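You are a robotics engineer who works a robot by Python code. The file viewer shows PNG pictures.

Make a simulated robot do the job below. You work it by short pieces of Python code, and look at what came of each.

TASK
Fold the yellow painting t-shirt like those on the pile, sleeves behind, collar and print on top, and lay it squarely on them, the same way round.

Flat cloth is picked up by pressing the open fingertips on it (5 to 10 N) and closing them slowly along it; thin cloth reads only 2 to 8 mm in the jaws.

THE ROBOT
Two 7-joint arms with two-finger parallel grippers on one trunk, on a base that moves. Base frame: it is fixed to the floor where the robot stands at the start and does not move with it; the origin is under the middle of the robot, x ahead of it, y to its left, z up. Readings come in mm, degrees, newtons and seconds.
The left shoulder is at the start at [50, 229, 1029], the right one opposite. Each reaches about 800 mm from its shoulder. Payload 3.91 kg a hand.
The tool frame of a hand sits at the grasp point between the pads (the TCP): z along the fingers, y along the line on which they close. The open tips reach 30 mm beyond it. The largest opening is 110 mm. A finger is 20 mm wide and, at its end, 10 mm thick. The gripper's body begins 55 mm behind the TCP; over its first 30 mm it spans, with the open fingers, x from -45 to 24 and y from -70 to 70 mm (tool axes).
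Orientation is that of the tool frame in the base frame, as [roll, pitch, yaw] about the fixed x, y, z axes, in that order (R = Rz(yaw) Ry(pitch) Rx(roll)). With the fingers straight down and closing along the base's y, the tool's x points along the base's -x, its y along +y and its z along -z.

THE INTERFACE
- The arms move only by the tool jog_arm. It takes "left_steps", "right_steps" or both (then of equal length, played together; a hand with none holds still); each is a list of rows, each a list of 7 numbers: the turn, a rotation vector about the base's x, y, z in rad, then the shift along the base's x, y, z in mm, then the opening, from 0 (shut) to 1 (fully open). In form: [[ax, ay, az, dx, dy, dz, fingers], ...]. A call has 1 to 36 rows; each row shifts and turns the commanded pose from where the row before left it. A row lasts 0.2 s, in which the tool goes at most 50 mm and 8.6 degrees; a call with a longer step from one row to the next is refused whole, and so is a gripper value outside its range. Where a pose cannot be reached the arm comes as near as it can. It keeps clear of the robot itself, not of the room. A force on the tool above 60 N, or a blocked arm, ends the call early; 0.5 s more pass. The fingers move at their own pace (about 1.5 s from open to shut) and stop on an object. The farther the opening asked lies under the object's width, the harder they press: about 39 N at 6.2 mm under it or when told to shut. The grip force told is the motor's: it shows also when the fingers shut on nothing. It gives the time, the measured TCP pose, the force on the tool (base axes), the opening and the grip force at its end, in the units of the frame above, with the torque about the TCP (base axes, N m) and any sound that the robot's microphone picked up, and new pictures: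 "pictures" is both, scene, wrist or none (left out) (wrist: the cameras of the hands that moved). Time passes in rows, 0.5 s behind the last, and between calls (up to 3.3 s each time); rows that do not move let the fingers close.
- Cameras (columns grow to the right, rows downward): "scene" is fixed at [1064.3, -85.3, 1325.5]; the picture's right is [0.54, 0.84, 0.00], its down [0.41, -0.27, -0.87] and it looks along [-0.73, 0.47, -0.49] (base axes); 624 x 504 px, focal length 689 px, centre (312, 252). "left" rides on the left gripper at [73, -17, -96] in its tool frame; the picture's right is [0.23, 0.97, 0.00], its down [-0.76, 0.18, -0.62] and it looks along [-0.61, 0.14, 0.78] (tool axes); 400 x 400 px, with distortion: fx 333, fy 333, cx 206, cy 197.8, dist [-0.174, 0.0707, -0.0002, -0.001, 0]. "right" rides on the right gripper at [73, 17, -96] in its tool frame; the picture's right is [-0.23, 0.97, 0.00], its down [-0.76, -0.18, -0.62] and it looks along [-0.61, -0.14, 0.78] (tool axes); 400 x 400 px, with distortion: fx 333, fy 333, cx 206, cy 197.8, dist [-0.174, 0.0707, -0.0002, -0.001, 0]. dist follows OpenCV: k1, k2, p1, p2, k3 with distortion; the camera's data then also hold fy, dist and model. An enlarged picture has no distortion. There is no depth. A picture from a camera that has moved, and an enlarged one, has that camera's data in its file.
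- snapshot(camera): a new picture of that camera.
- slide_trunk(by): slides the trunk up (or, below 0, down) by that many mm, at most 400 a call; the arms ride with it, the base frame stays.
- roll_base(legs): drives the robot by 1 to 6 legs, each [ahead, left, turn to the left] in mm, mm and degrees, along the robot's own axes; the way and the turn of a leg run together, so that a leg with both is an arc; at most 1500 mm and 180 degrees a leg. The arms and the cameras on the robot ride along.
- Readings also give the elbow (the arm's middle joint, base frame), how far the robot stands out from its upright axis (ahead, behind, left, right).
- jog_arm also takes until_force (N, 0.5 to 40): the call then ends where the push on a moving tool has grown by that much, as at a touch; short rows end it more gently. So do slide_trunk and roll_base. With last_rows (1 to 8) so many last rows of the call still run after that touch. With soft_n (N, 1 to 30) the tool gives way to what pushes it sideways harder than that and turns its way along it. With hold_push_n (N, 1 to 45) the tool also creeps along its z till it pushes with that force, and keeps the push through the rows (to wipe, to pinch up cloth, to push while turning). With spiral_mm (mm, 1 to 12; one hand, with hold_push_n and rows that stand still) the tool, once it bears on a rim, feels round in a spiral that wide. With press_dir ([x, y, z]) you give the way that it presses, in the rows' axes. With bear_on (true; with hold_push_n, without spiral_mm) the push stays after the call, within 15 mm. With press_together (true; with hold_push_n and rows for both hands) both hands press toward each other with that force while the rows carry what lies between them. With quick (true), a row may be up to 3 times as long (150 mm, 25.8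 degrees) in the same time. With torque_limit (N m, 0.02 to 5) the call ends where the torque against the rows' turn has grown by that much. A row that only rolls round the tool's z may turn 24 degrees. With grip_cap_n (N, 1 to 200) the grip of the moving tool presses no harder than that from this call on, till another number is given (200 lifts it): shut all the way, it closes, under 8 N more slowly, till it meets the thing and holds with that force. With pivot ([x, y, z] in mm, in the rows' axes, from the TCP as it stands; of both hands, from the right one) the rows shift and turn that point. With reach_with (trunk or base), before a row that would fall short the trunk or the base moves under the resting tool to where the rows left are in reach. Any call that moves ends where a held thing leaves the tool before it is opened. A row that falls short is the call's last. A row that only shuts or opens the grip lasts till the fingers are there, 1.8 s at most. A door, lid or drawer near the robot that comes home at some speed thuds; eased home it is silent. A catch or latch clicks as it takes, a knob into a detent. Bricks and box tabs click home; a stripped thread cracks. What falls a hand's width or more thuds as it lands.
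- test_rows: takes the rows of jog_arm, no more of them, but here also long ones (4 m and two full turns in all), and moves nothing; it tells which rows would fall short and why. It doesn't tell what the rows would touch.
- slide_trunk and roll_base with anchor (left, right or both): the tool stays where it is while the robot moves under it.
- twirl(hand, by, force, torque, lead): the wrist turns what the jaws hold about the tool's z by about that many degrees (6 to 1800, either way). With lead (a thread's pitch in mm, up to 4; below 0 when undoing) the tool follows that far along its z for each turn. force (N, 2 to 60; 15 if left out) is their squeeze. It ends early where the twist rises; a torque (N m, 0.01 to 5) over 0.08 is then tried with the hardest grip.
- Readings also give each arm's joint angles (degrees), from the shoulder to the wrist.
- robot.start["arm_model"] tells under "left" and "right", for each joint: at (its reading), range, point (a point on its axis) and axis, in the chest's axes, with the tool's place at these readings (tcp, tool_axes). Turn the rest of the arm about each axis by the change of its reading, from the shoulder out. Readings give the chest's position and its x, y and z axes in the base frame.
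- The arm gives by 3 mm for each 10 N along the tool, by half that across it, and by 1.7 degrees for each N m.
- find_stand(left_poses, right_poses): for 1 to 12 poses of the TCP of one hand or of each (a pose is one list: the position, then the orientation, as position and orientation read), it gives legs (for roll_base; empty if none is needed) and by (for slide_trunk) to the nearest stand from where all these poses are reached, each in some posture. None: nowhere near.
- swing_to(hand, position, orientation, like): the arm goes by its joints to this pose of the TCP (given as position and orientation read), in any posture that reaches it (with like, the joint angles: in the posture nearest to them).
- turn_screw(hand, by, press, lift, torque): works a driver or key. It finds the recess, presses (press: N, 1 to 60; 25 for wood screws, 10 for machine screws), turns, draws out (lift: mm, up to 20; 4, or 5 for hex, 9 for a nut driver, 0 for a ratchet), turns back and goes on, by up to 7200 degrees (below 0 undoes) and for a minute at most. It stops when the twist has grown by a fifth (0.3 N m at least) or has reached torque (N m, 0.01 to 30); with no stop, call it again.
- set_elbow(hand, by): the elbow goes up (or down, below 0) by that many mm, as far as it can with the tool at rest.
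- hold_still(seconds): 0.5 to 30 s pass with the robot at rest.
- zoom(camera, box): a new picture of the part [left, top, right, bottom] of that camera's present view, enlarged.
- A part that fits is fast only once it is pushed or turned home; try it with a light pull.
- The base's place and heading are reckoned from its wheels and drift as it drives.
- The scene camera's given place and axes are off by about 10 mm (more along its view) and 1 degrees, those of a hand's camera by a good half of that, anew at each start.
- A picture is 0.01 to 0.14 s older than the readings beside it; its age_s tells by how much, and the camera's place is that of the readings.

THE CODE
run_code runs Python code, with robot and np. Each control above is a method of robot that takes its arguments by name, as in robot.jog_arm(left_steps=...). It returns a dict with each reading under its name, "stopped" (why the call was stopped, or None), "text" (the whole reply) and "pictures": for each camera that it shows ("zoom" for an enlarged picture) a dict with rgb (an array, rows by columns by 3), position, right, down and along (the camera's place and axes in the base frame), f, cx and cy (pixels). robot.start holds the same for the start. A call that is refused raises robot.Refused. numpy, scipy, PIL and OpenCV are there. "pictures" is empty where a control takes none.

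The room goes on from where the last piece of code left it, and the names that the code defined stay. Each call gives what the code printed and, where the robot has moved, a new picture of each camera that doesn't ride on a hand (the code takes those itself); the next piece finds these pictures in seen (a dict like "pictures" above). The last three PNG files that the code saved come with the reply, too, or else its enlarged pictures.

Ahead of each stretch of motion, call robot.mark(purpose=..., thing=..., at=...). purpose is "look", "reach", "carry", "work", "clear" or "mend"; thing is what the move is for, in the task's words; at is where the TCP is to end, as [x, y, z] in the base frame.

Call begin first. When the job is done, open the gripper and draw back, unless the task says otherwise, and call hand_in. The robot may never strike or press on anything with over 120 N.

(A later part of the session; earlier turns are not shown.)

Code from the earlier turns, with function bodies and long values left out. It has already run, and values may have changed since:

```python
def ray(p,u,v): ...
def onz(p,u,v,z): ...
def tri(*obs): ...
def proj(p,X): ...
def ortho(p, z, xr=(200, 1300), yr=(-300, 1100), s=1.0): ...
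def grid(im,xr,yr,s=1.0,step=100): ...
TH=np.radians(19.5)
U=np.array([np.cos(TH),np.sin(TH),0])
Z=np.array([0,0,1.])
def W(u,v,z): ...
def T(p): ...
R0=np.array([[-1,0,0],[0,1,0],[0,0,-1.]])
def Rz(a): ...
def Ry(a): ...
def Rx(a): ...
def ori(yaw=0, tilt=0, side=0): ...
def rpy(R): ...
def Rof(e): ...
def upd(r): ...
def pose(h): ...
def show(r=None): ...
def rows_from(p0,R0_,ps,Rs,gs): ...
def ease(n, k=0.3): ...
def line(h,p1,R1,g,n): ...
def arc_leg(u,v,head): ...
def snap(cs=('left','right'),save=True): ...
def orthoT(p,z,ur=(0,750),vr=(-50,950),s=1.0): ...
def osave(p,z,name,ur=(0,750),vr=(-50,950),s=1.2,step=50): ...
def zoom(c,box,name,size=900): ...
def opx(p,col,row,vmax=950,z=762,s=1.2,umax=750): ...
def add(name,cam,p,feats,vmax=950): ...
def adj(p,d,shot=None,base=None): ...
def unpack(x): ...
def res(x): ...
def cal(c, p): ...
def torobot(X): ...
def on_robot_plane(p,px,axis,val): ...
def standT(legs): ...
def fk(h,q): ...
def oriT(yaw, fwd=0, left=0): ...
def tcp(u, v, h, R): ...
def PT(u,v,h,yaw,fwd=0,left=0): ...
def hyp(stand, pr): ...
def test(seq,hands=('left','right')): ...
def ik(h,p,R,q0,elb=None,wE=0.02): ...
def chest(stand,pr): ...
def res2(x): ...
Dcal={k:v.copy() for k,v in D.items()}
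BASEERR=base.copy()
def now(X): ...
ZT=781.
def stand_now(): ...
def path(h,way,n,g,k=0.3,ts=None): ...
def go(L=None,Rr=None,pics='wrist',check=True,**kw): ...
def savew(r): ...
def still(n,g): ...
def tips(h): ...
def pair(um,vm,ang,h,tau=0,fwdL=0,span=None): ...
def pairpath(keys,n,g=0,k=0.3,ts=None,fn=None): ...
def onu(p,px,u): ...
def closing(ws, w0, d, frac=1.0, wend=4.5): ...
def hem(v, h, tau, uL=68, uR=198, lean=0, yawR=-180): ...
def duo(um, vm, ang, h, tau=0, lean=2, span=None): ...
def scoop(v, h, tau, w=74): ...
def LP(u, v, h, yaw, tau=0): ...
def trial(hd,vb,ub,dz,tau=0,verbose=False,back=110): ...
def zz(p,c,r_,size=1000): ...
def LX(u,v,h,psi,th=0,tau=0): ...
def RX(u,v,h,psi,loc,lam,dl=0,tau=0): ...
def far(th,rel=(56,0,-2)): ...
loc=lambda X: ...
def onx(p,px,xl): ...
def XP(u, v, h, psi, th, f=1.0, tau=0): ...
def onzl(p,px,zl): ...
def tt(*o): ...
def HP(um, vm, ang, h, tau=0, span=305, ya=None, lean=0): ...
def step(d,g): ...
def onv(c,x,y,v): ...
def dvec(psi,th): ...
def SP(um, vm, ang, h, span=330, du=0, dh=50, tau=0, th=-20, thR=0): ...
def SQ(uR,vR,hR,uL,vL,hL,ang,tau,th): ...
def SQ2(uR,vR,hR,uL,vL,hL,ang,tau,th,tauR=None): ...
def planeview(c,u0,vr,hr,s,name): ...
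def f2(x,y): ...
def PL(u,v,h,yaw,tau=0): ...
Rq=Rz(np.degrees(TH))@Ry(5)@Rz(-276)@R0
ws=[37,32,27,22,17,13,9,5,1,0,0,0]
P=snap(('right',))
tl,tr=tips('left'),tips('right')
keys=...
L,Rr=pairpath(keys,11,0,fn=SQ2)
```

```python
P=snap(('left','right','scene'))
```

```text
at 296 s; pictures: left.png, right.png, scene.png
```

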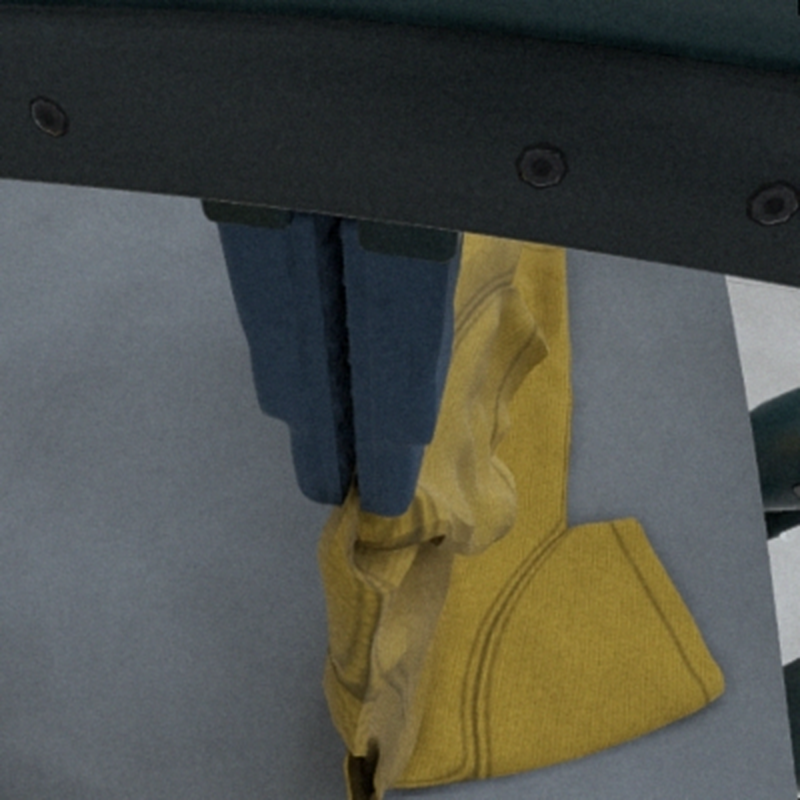

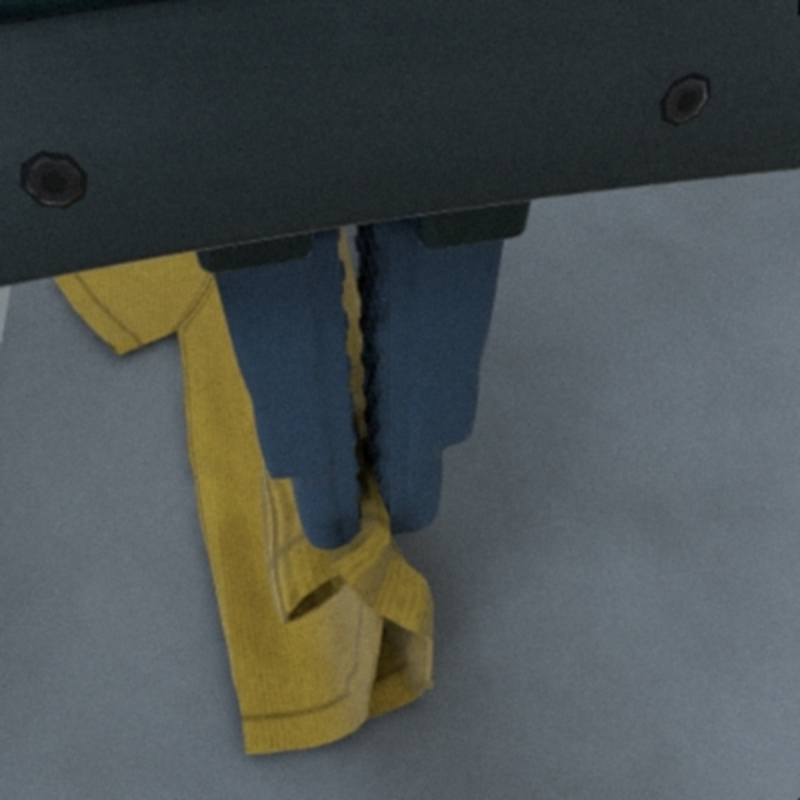

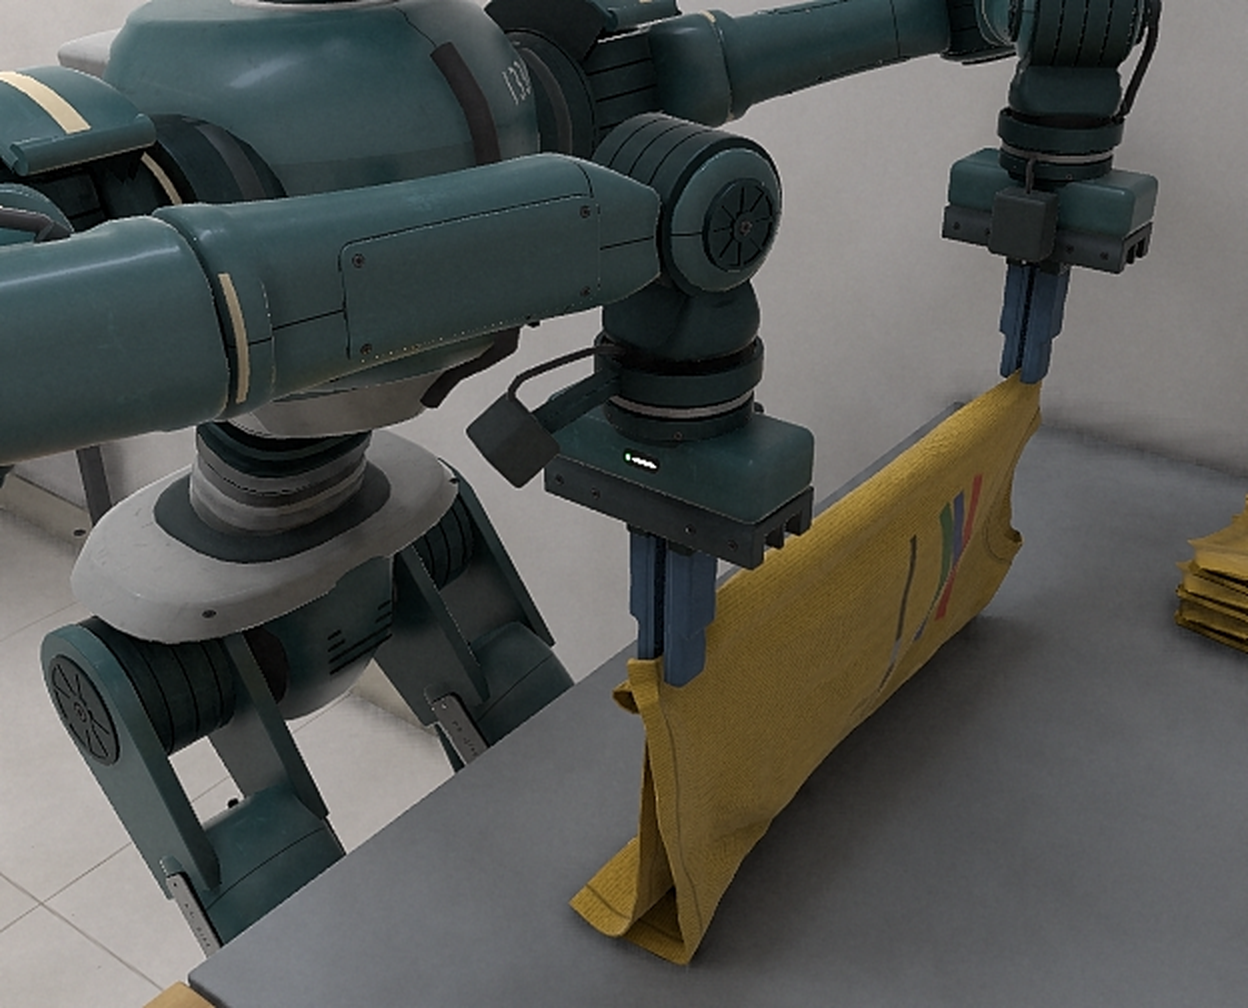

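```python
tl,tr=tips('left'),tips('right')
def SQ3(uR,vR,hR,uL,vL,hL,tauL,tauR,yR=0,yL=0):
    B=Rz(np.degrees(TH))
    RL=B@Ry(-tauL)@Rz(-90+yL)@R0;RR=B@Ry(-tauR)@Rz(-270+yR)@R0
    return [(tcp(uL,vL,hL,RL),RL),(tcp(uR,vR,hR,RR),RR)]
keys=[(*tr,*tl,0,0,0),(150,172,228,165,531,248,0,0,10),(118,172,268,130,532,288,0,0,18)]
L,Rr=pairpath(keys,6,0,fn=SQ3)
robot.mark(purpose='mend',thing='first side fold of the yellow painting t-shirt',at=[float(x) for x in SQ3(*keys[-1])[0][0]])
r=go(L,Rr,pics='wrist')
if r is not None: P=snap(('left','right','scene'))
```

```text
left max step [23.5  0.1] start off [ 0. -0. -0.]
right max step [23.5  3.9] start off [ 0.2  0.1 -0. ]
stopped: None t 298.0
left T [ 129.9  532.4 1098.7] rpy [-179.9    0.   109.5] F [0.6, -0.4, -0.5] w 2.4 g 39.2 elbowT [  -0.8  788.5 1200. ] q [118.6, 60.2, -86.1, 123.4, 118.5, -105.4, -23.5]
right T [ 117.8  171.8 1078.7] rpy [-179.6   -0.1  -52.5] F [-0.3, 1.0, -0.1] w 4.2 g 38.1 elbowT [  84.  -123.  1222.2] q [115.4, 42.9, -84.2, 126.1, -61.5, 97.1, 159.1]
base [239.5, 215.8, 20.5] [-190.2  294.2    0. ] chest [238.1, 217.9, 1116.9] out [380.0, 300.0, 550.0, 490.0]
["left joints allow a turn about the tool's z of: [150.0, -200.0]", "right joints allow a turn about the tool's z of: [50.0, -340.0]"]
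at 299 s; pictures: scene, left.png, right.png, scene.png
```

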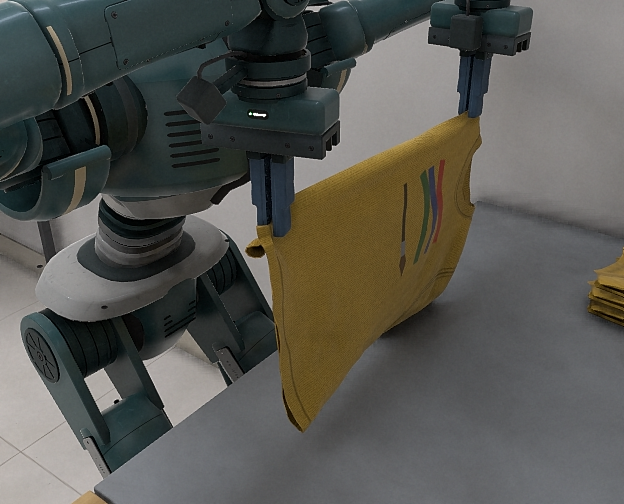

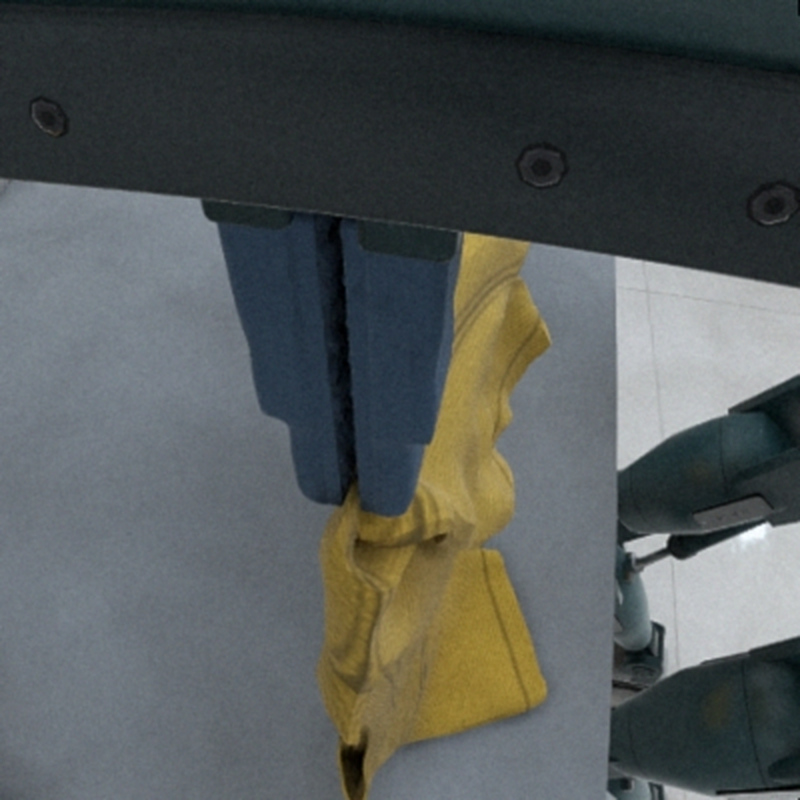

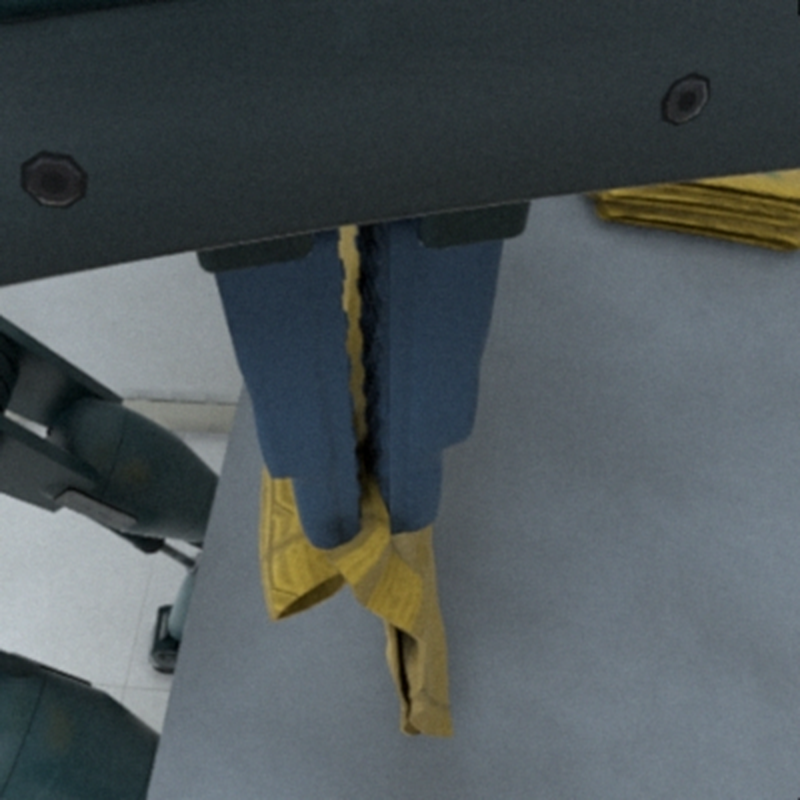

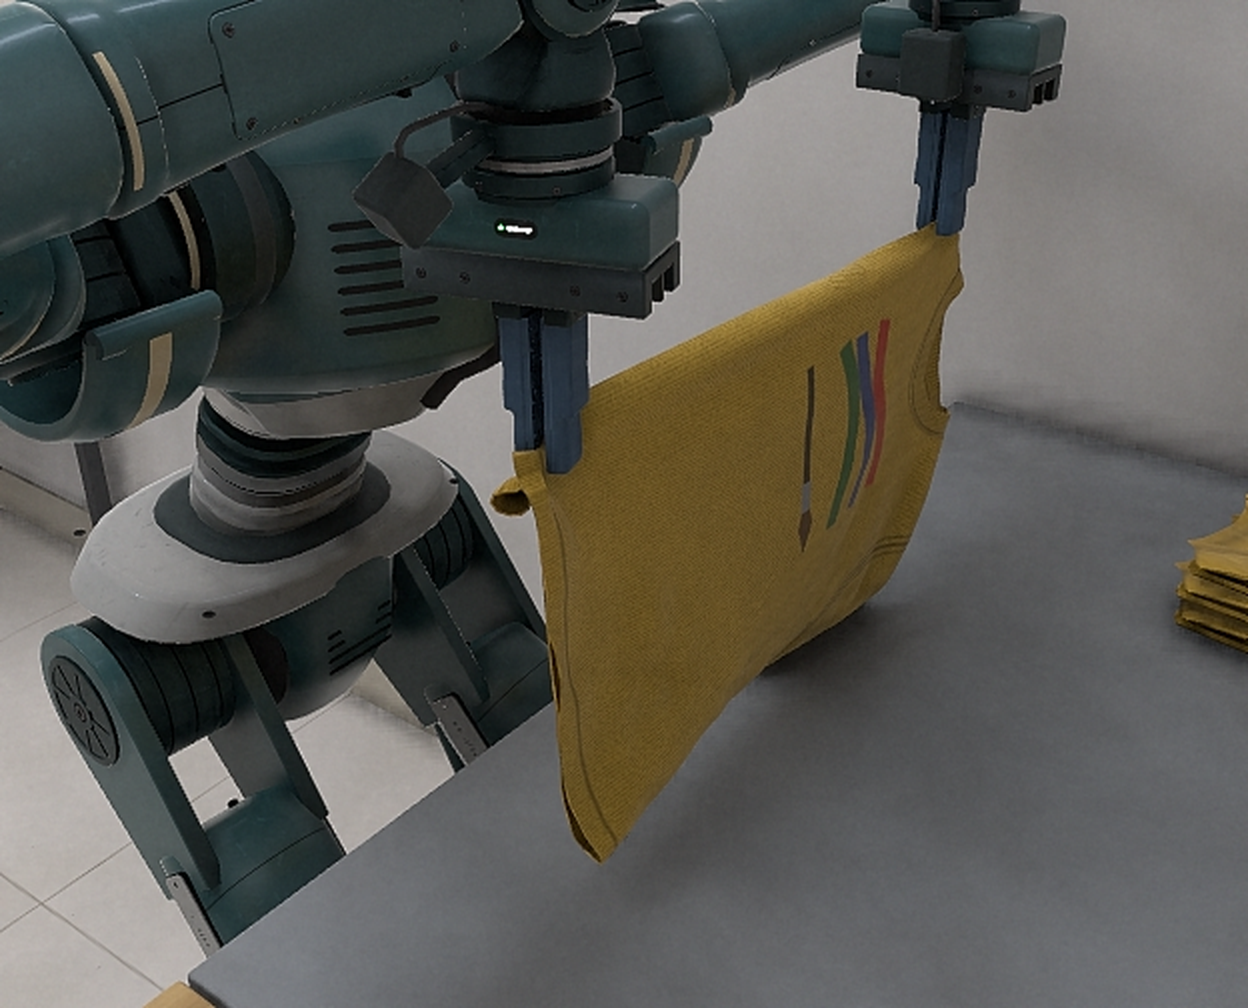

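```python
tl,tr=tips('left'),tips('right')
keys=[(*tr,*tl,0,0,18),(150,172,228,168,532,252,0,0,12),(215,172,178,232,532,196,0,0,3),(290,172,108,305,532,118,0,0,0),(345,172,48,360,532,50,0,0,0),(370,172,12,384,532,12,-5,-4,0)]
L,Rr=pairpath(keys,16,0,fn=SQ3)
robot.mark(purpose='work',thing='first side fold of the yellow painting t-shirt',at=[float(x) for x in SQ3(*keys[-1])[0][0]])
r=go(L,Rr,pics='wrist')
if r is not None: P=snap(('left','right','scene'))
```

```text
left max step [30.4  2. ] start off [ 0.  0. -0.]
right max step [29.3  3.7] start off [-0.2 -0.1 -0. ]
stopped: None t 302.8
left T [386.7 532.1 823.3] rpy [-175.2   -0.2  109.6] F [0.1, -0.3, 0.0] w 2.4 g 38.9 elbowT [ 136.7  652.9 1081. ] q [83.6, 26.6, -99.5, 55.8, 94.3, -80.9, -61.9]
right T [371.6 172.8 822.6] rpy [176.1  -0.1 -70.3] F [-0.7, 0.3, 0.4] w 4.2 g 37.6 elbowT [ 161.6  -14.6 1085. ] q [84.7, 20.3, -101.5, 62.8, -85.7, 78.7, 133.2]
base [239.5, 215.8, 20.5] [-190.2  294.2    0. ] chest [238.0, 217.7, 1116.5] out [650.0, 300.0, 420.0, 390.0]
["left joints allow a turn about the tool's z of: [110.0, -230.0]", "right joints allow a turn about the tool's z of: [40.0, -300.0]"]
at 303 s; pictures: scene, left.png, right.png, scene.png
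```

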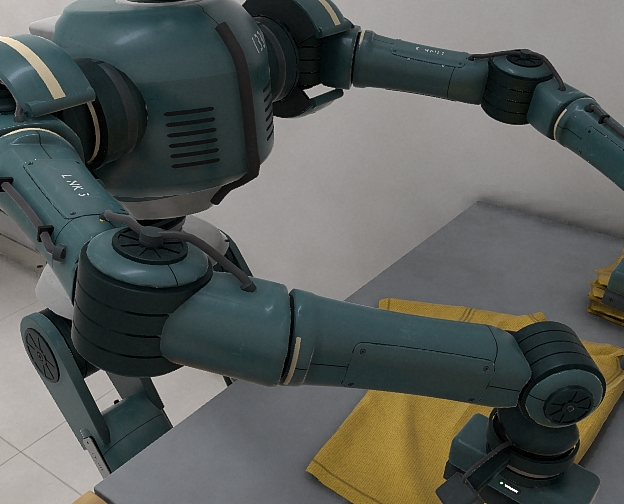

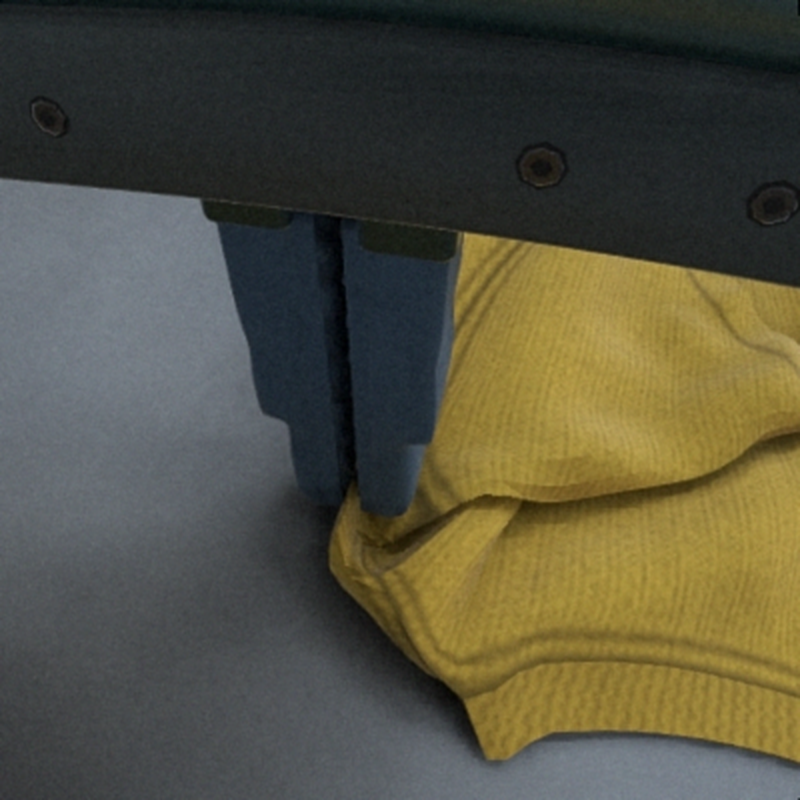

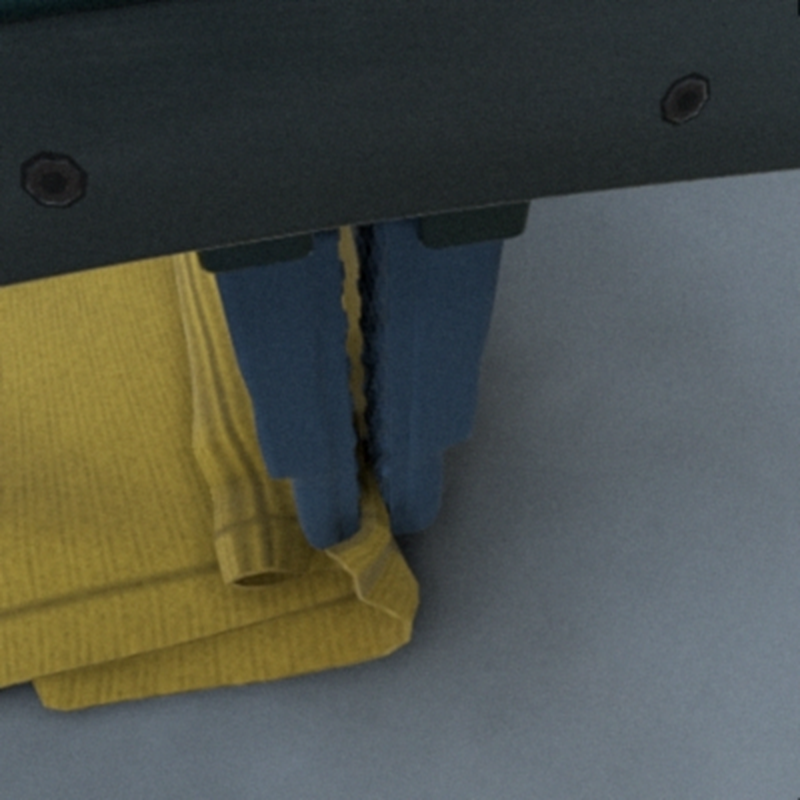

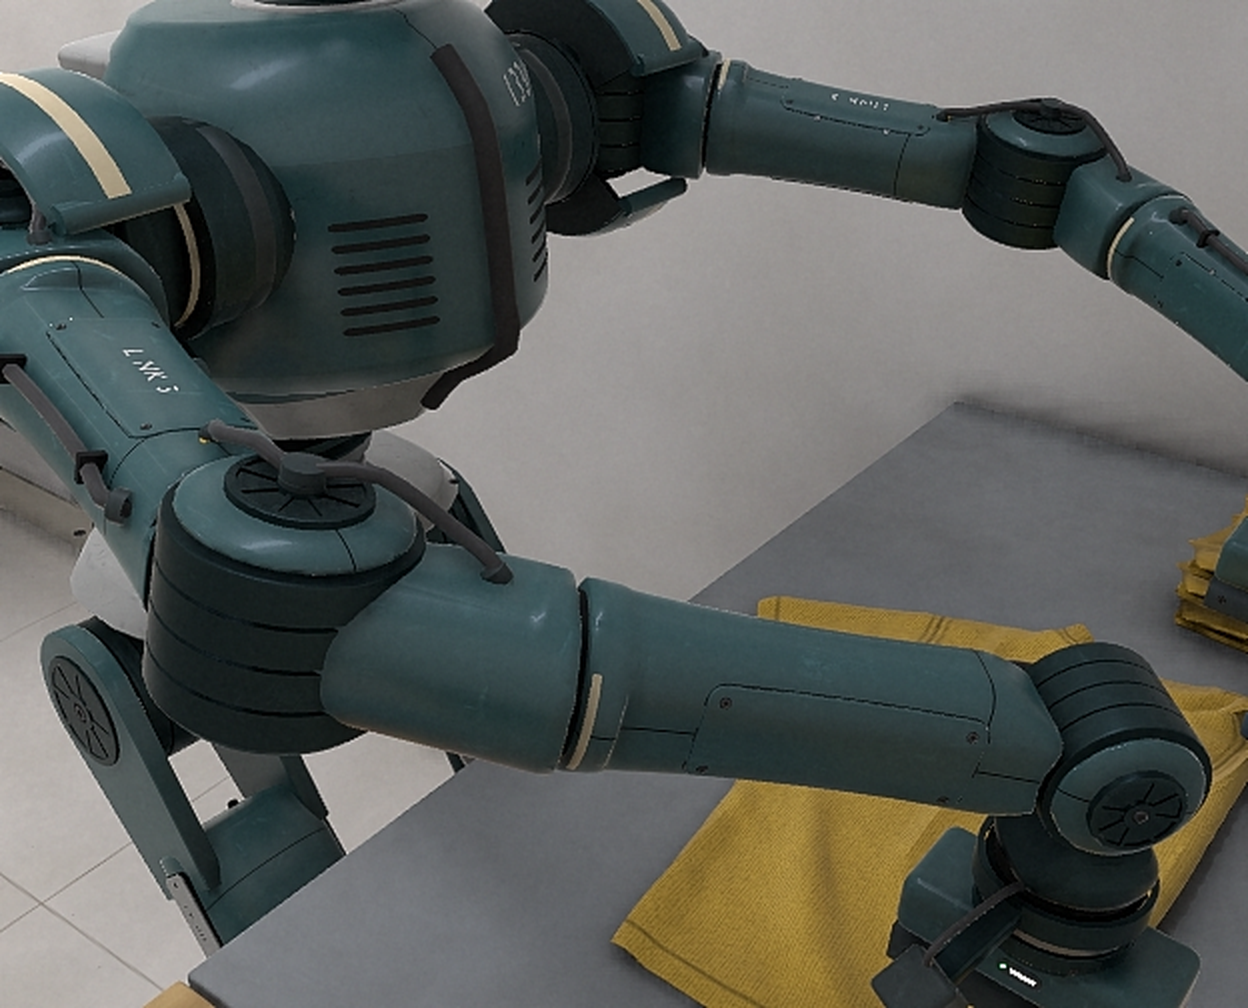

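```python
pl,pr=SQ3(175,165,150,150,540,170,0,0,12)
p0,Ra=pose('left');p1,Rb=pose('right')
robot.mark(purpose='reach',thing='near sleeve and hem corner of the yellow painting t-shirt',at=[float(x) for x in pl[0]])
op=[step(3*U,10/110),step(4*U+2*Z,20/110)]
def after(h,rows):
    p,R=pose(h);return p+np.array(rows)[:,3:6].sum(0),R
L=op+path('left',[(p0+[0,0,55]-12*U,Ra),(pl[0]-7*U-2*Z,pl[1])],11,(0.2,0.3),ts=[0,0.25,1])
Rr=op+path('right',[(p1+[0,0,55]-12*U,Rb),(pr[0]-7*U-2*Z,pr[1])],11,(0.2,0.36),ts=[0,0.25,1])
r=go(L,Rr,pics='wrist')
if r is not None: P=snap(('left','right','scene'))
```

```text
stopped: None t 306.0
left T [150.6 540.2 980.3] rpy [-179.9    0.   109.5] F [0.7, 0.1, -0.4] w 32.2 g 0.0 elbowT [  -1.2  799.1 1154.1] q [104.9, 64.0, -95.1, 128.5, 100.4, -92.5, -26.6]
right T [175.7 164.5 961.8] rpy [-180.     0.   -58.7] F [-0.5, 0.4, 0.6] w 39.9 g 0.0 elbowT [ 100.4 -126.9 1164. ] q [102.3, 43.6, -96.5, 122.6, -81.4, 87.0, 157.5]
base [239.5, 215.8, 20.5] [-190.2  294.2    0. ] chest [238.2, 217.9, 1115.7] out [420.0, 300.0, 560.0, 490.0]
["left joints allow a turn about the tool's z of: [140.0, -200.0]", "right joints allow a turn about the tool's z of: [10.0, -330.0]"]
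at 306 s; pictures: scene, left.png, right.png, scene.png
```

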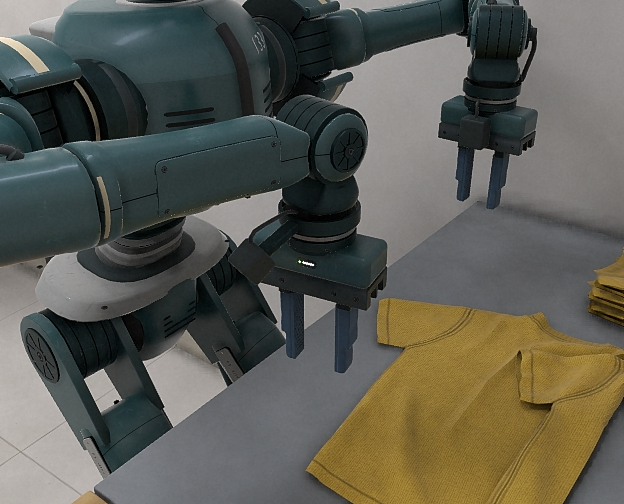

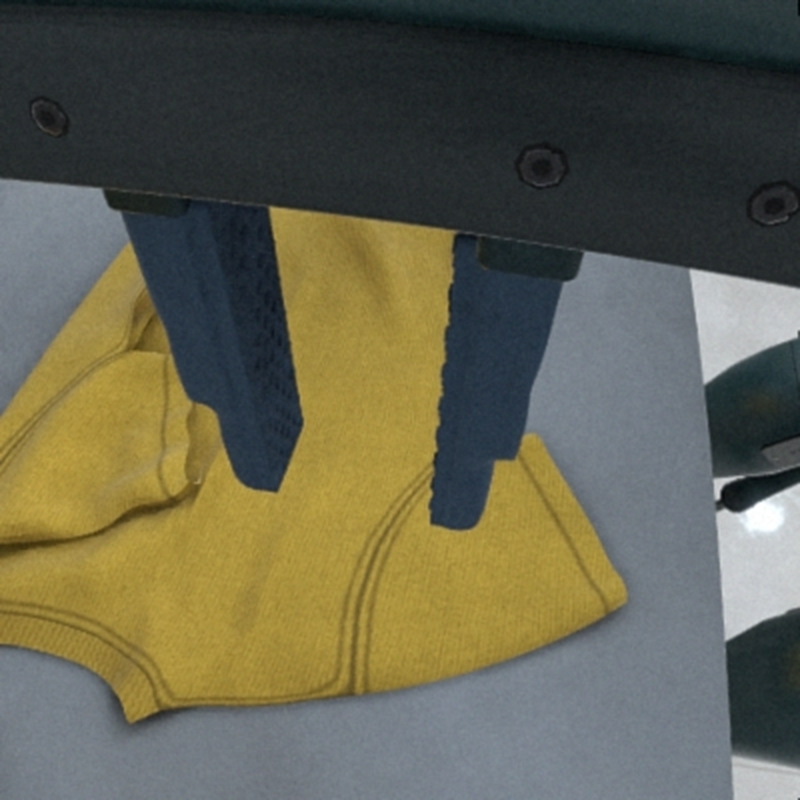

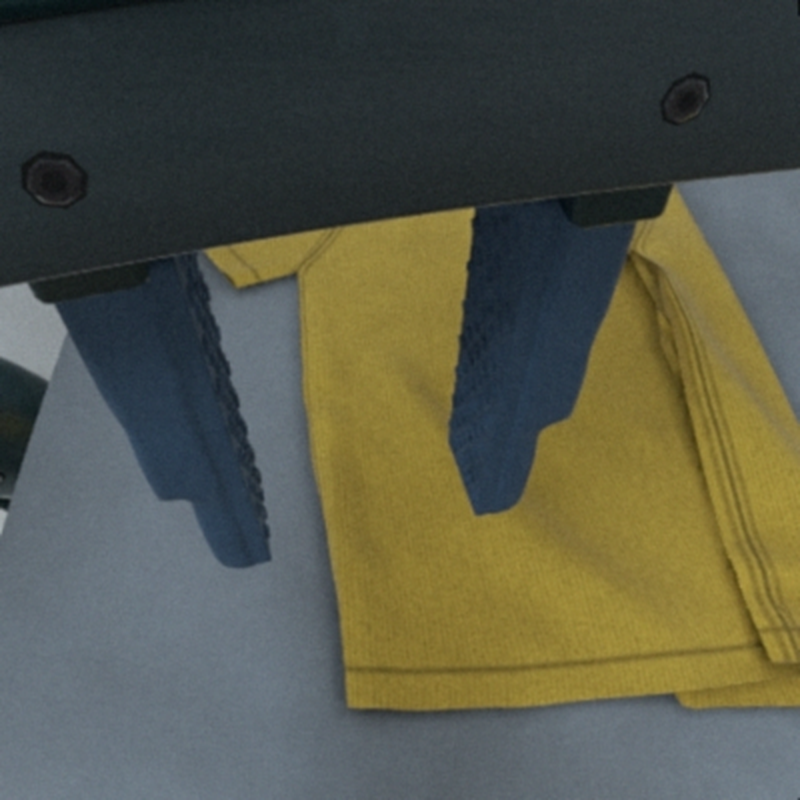

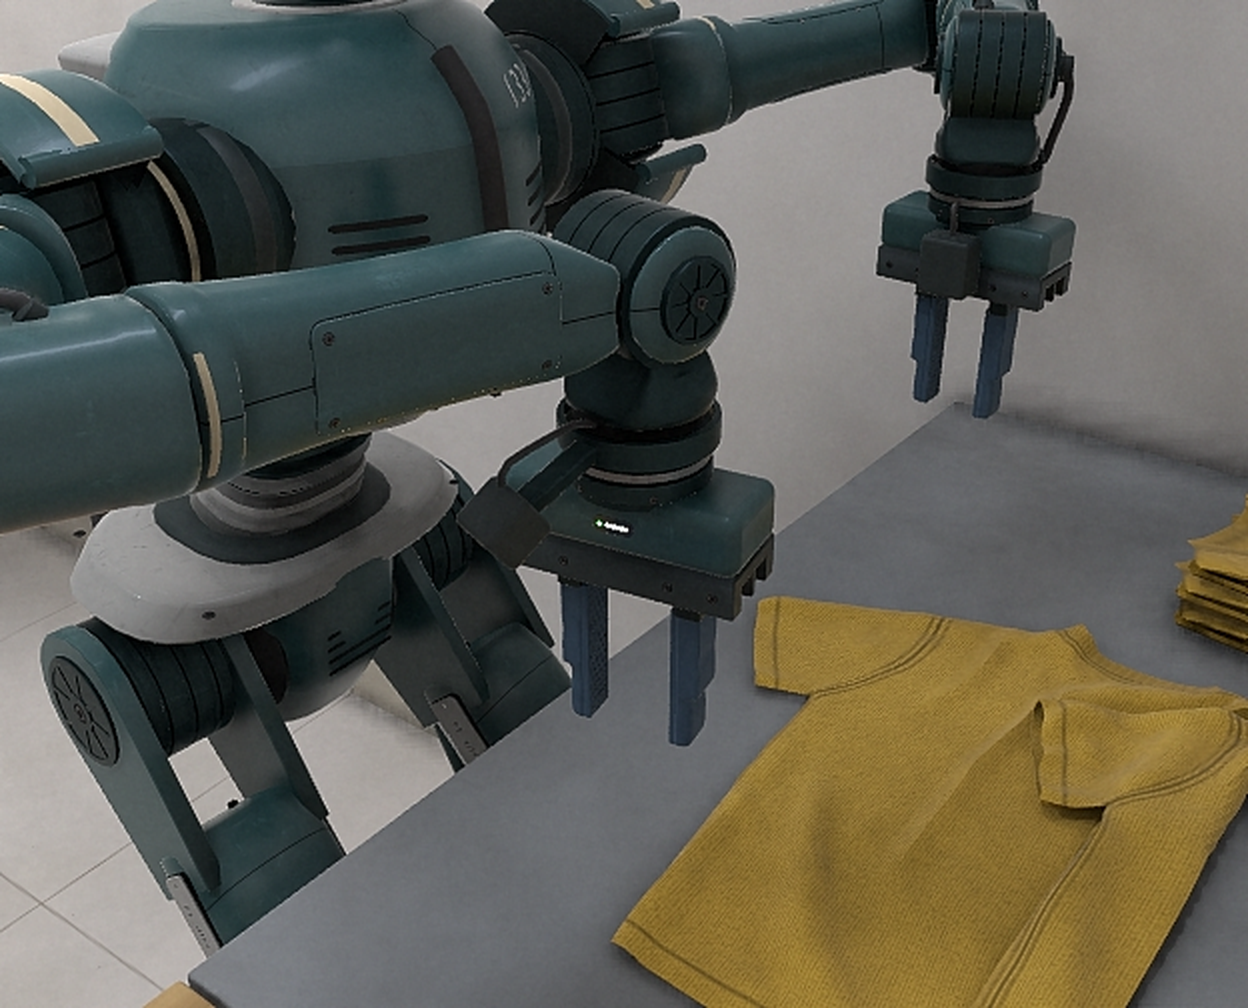

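```python
from scipy.optimize import least_squares
pl_=cal('left',P['left']);pr_=cal('right',P['right'])
feat=[(pl_,f2(626,601),(760,600),4),(pl_,f2(535,434),(756,686),4),(pr_,f2(347,708),(613,940),4),(pr_,f2(298,270),(809,696),4),(pr_,f2(238,287),(756,686),4),(pl_,f2(355,692),(945,619),4)]
def res(b):
    q=adj(adj(P['scene'],Dcal['scene']),np.zeros(6),None,-b);o=[]
    for c,px,s,h in feat: o+=list((onz(c,*px,ZT+h)-onz(q,s[0]/2-0.25,s[1]/2-0.25,ZT+h))[:2])
    return np.array(o+[(b[2]-BASEERR[2])*2])
print(np.round(res(BASEERR),1));sol=least_squares(res,BASEERR);print(sol.x,np.round(sol.fun,1))
BASEERR=sol.x
osave(cal('scene',P['scene']),ZT+5,'os.png',(0,450),(100,650),1.9,25)
osave(pl_,ZT+4,'ol.png',(0,420),(330,650),2.4,25)
osave(pr_,ZT+4,'or.png',(60,420),(100,460),2.4,25)
```

```text
[-0.1  1.2 -6.4  3.5  0.9  1.6 -0.9  7.3 -1.5  5.3 -8.9  5.3  0. ]
[-3.7 -2.8 -1.3] [ 3.5 -1.5 -3.7 -0.3  0.9 -4.2  2.1  3.1  1.2  1.5 -4.   1.4 -1.6]
at 306 s; pictures: os.png, ol.png, or.png
```

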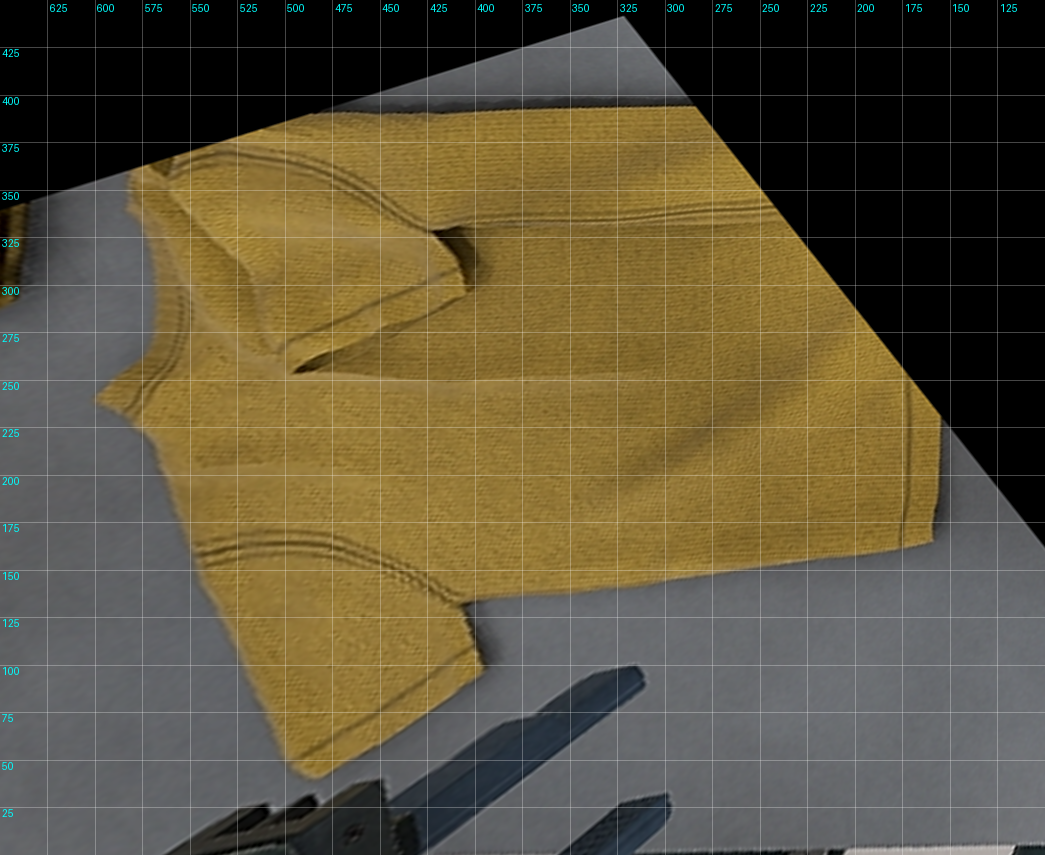

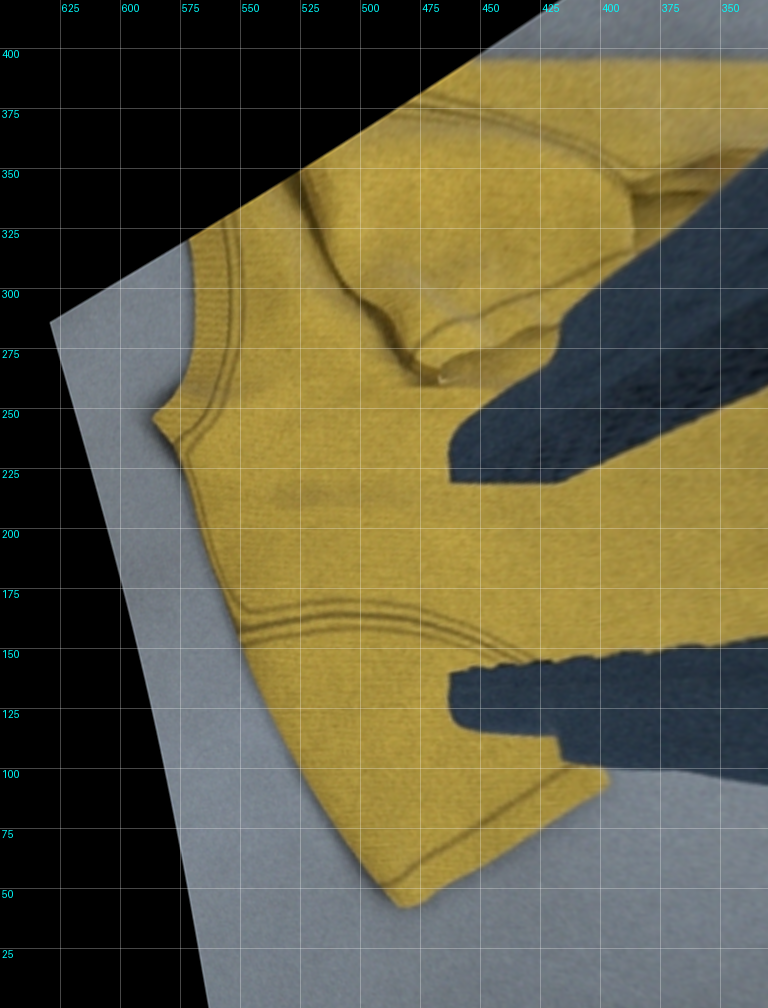

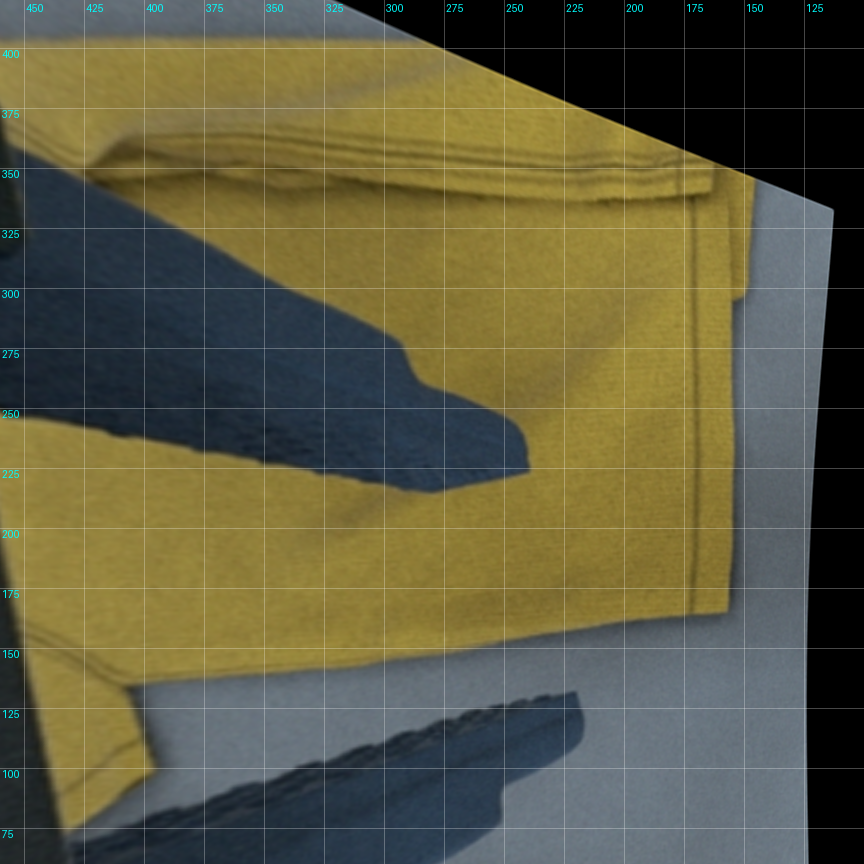

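```python
st=stand_now();s0=(st[0],st[1],st[2],0)
for dz in (0,40,80):
    s=(st[0],st[1],st[2],dz)
    print(dz,test([(s,*SQ3(175,170,30,72,475,30,0,0,7)),(s,*SQ3(175,170,0,72,475,0,0,0,7)),(s,*SQ3(205,170,35,200,475,120,-5,-20,7)),(s,*SQ3(232,170,14,328,475,25,-15,-40,0))])[:400])
```

```text
0 every row is in reach
40 every row is in reach
80 every row is in reach
at 306 s; pictures: scene
```

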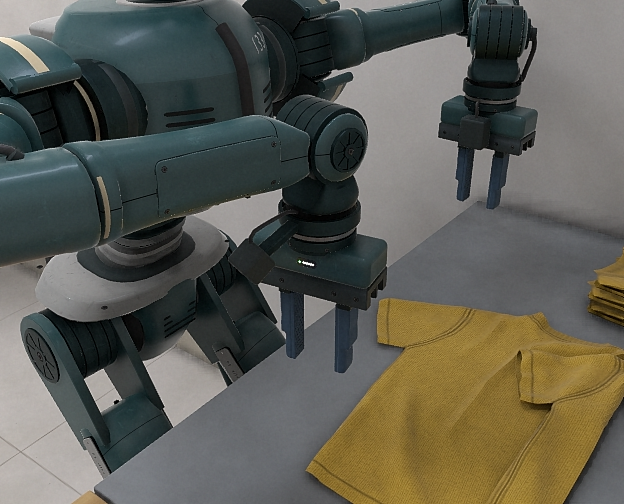

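```python
pl,pr=SQ3(176,171,12,73,474,12,0,0,7)
robot.mark(purpose='reach',thing='near sleeve and hem corner of the yellow painting t-shirt',at=[float(x) for x in pl[0]])
r=go(path('left',[pl],8,(0.3,32/110)),path('right',[pr],8,(0.36,31/110)),pics='wrist')
P=snap(('left','right'))
```

```text
stopped: None t 308.2
left T [ 72.4 473.2 822.7] rpy [-179.8    0.1  109.2] F [0.4, 0.4, -0.2] w 32.2 g 0.0 elbowT [  52.1  764.5 1087.1] q [82.3, 52.3, -109.8, 139.4, 67.0, -77.2, -0.9]
right T [176.1 170.7 822.3] rpy [179.7   0.  -63.3] F [-0.1, 0.3, 0.8] w 30.8 g 0.0 elbowT [ 116.9 -110.5 1100.9] q [86.8, 39.8, -108.0, 118.3, -101.8, 73.7, 164.5]
base [239.5, 215.8, 20.5] [-190.2  294.2    0. ] chest [237.9, 218.1, 1121.4] out [420.0, 300.0, 530.0, 480.0]
["left joints allow a turn about the tool's z of: [180.0, -180.0]", "right joints allow a turn about the tool's z of: [10.0, -340.0]"]
at 308 s; pictures: scene, left.png, right.png
```

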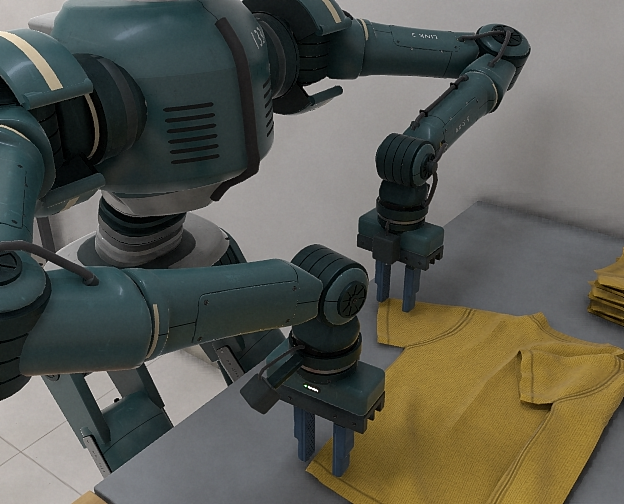

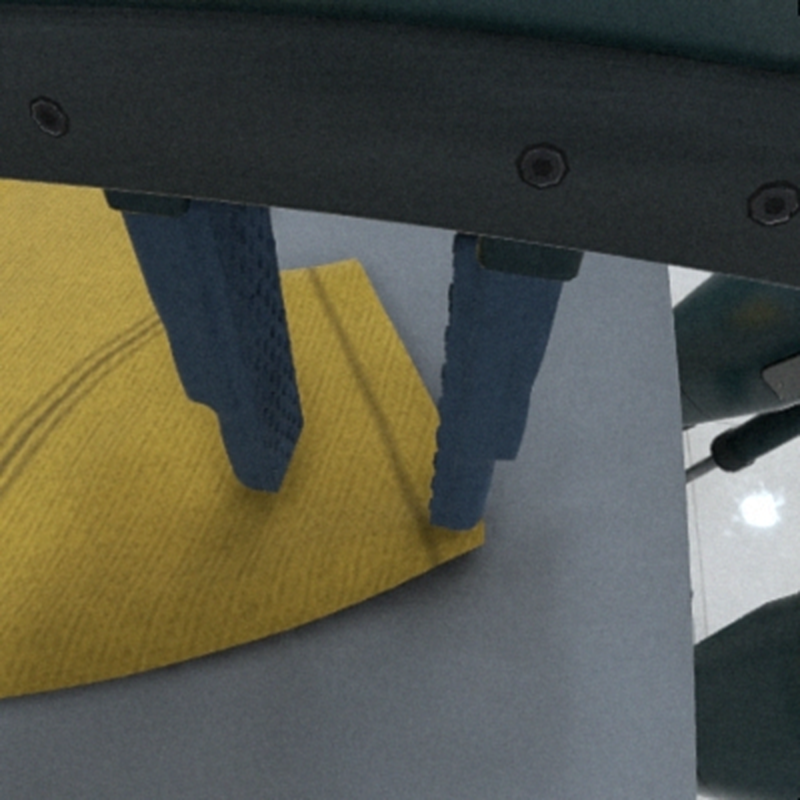

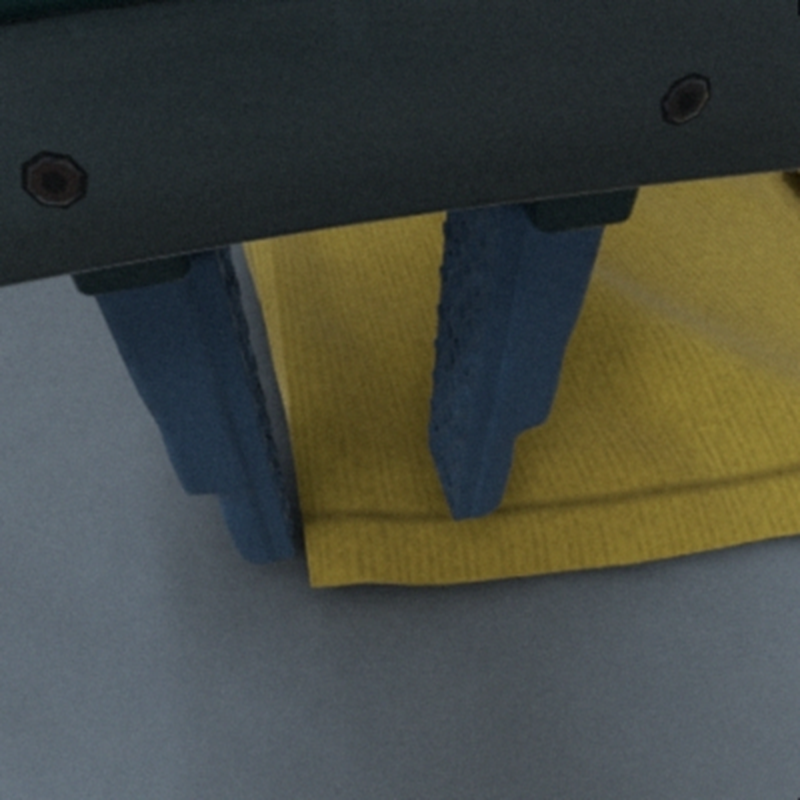

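```python
robot.mark(purpose='reach',thing='near sleeve and hem corner of the yellow painting t-shirt',at=[float(x) for x in PT(86,474,2,-90)[0]])
ws=[27,22,17,13,9,5,1,0,0,0]
L=[step(-5*Z,32/110),step(-2*Z,32/110)]+still(3,32/110)+closing(ws,32,U,1.0,wend=4)
Rr=[step(-5*Z,31/110),step(-2*Z,31/110)]+still(3,31/110)+closing(ws,31,U,1.0,wend=4)
r=go(L,Rr,pics='wrist',hold_push_n=7,press_dir=[0,0,-1],grip_cap_n=30)
P=snap(('left','right'));print(tips('left'),tips('right'))
```

```text
stopped: None t 311.4
left T [ 85.6 473.2 811.4] rpy [179.8   0.3 109.6] F [-1.0, -0.5, 6.2] w 1.8 g 39.0 elbowT [  53.3  761.8 1081.9] q [80.9, 51.7, -109.8, 136.1, 66.0, -75.7, -2.6]
right T [189.3 171.2 812.9] rpy [179.9   0.1 -63.3] F [-1.1, -1.1, 7.6] w 2.8 g 39.1 elbowT [ 119.4 -105.9 1095. ] q [85.4, 38.9, -107.9, 114.8, -102.2, 72.8, 162.3]
base [239.5, 215.8, 20.5] [-190.2  294.2    0. ] chest [237.4, 217.7, 1121.1] out [440.0, 300.0, 530.0, 480.0]
["left joints allow a turn about the tool's z of: [180.0, -180.0]", "right joints allow a turn about the tool's z of: [10.0, -330.0]"]
[ 85.7 473.    0.4] [189.3 171.3   1.9]
at 311 s; pictures: scene, left.png, right.png
```

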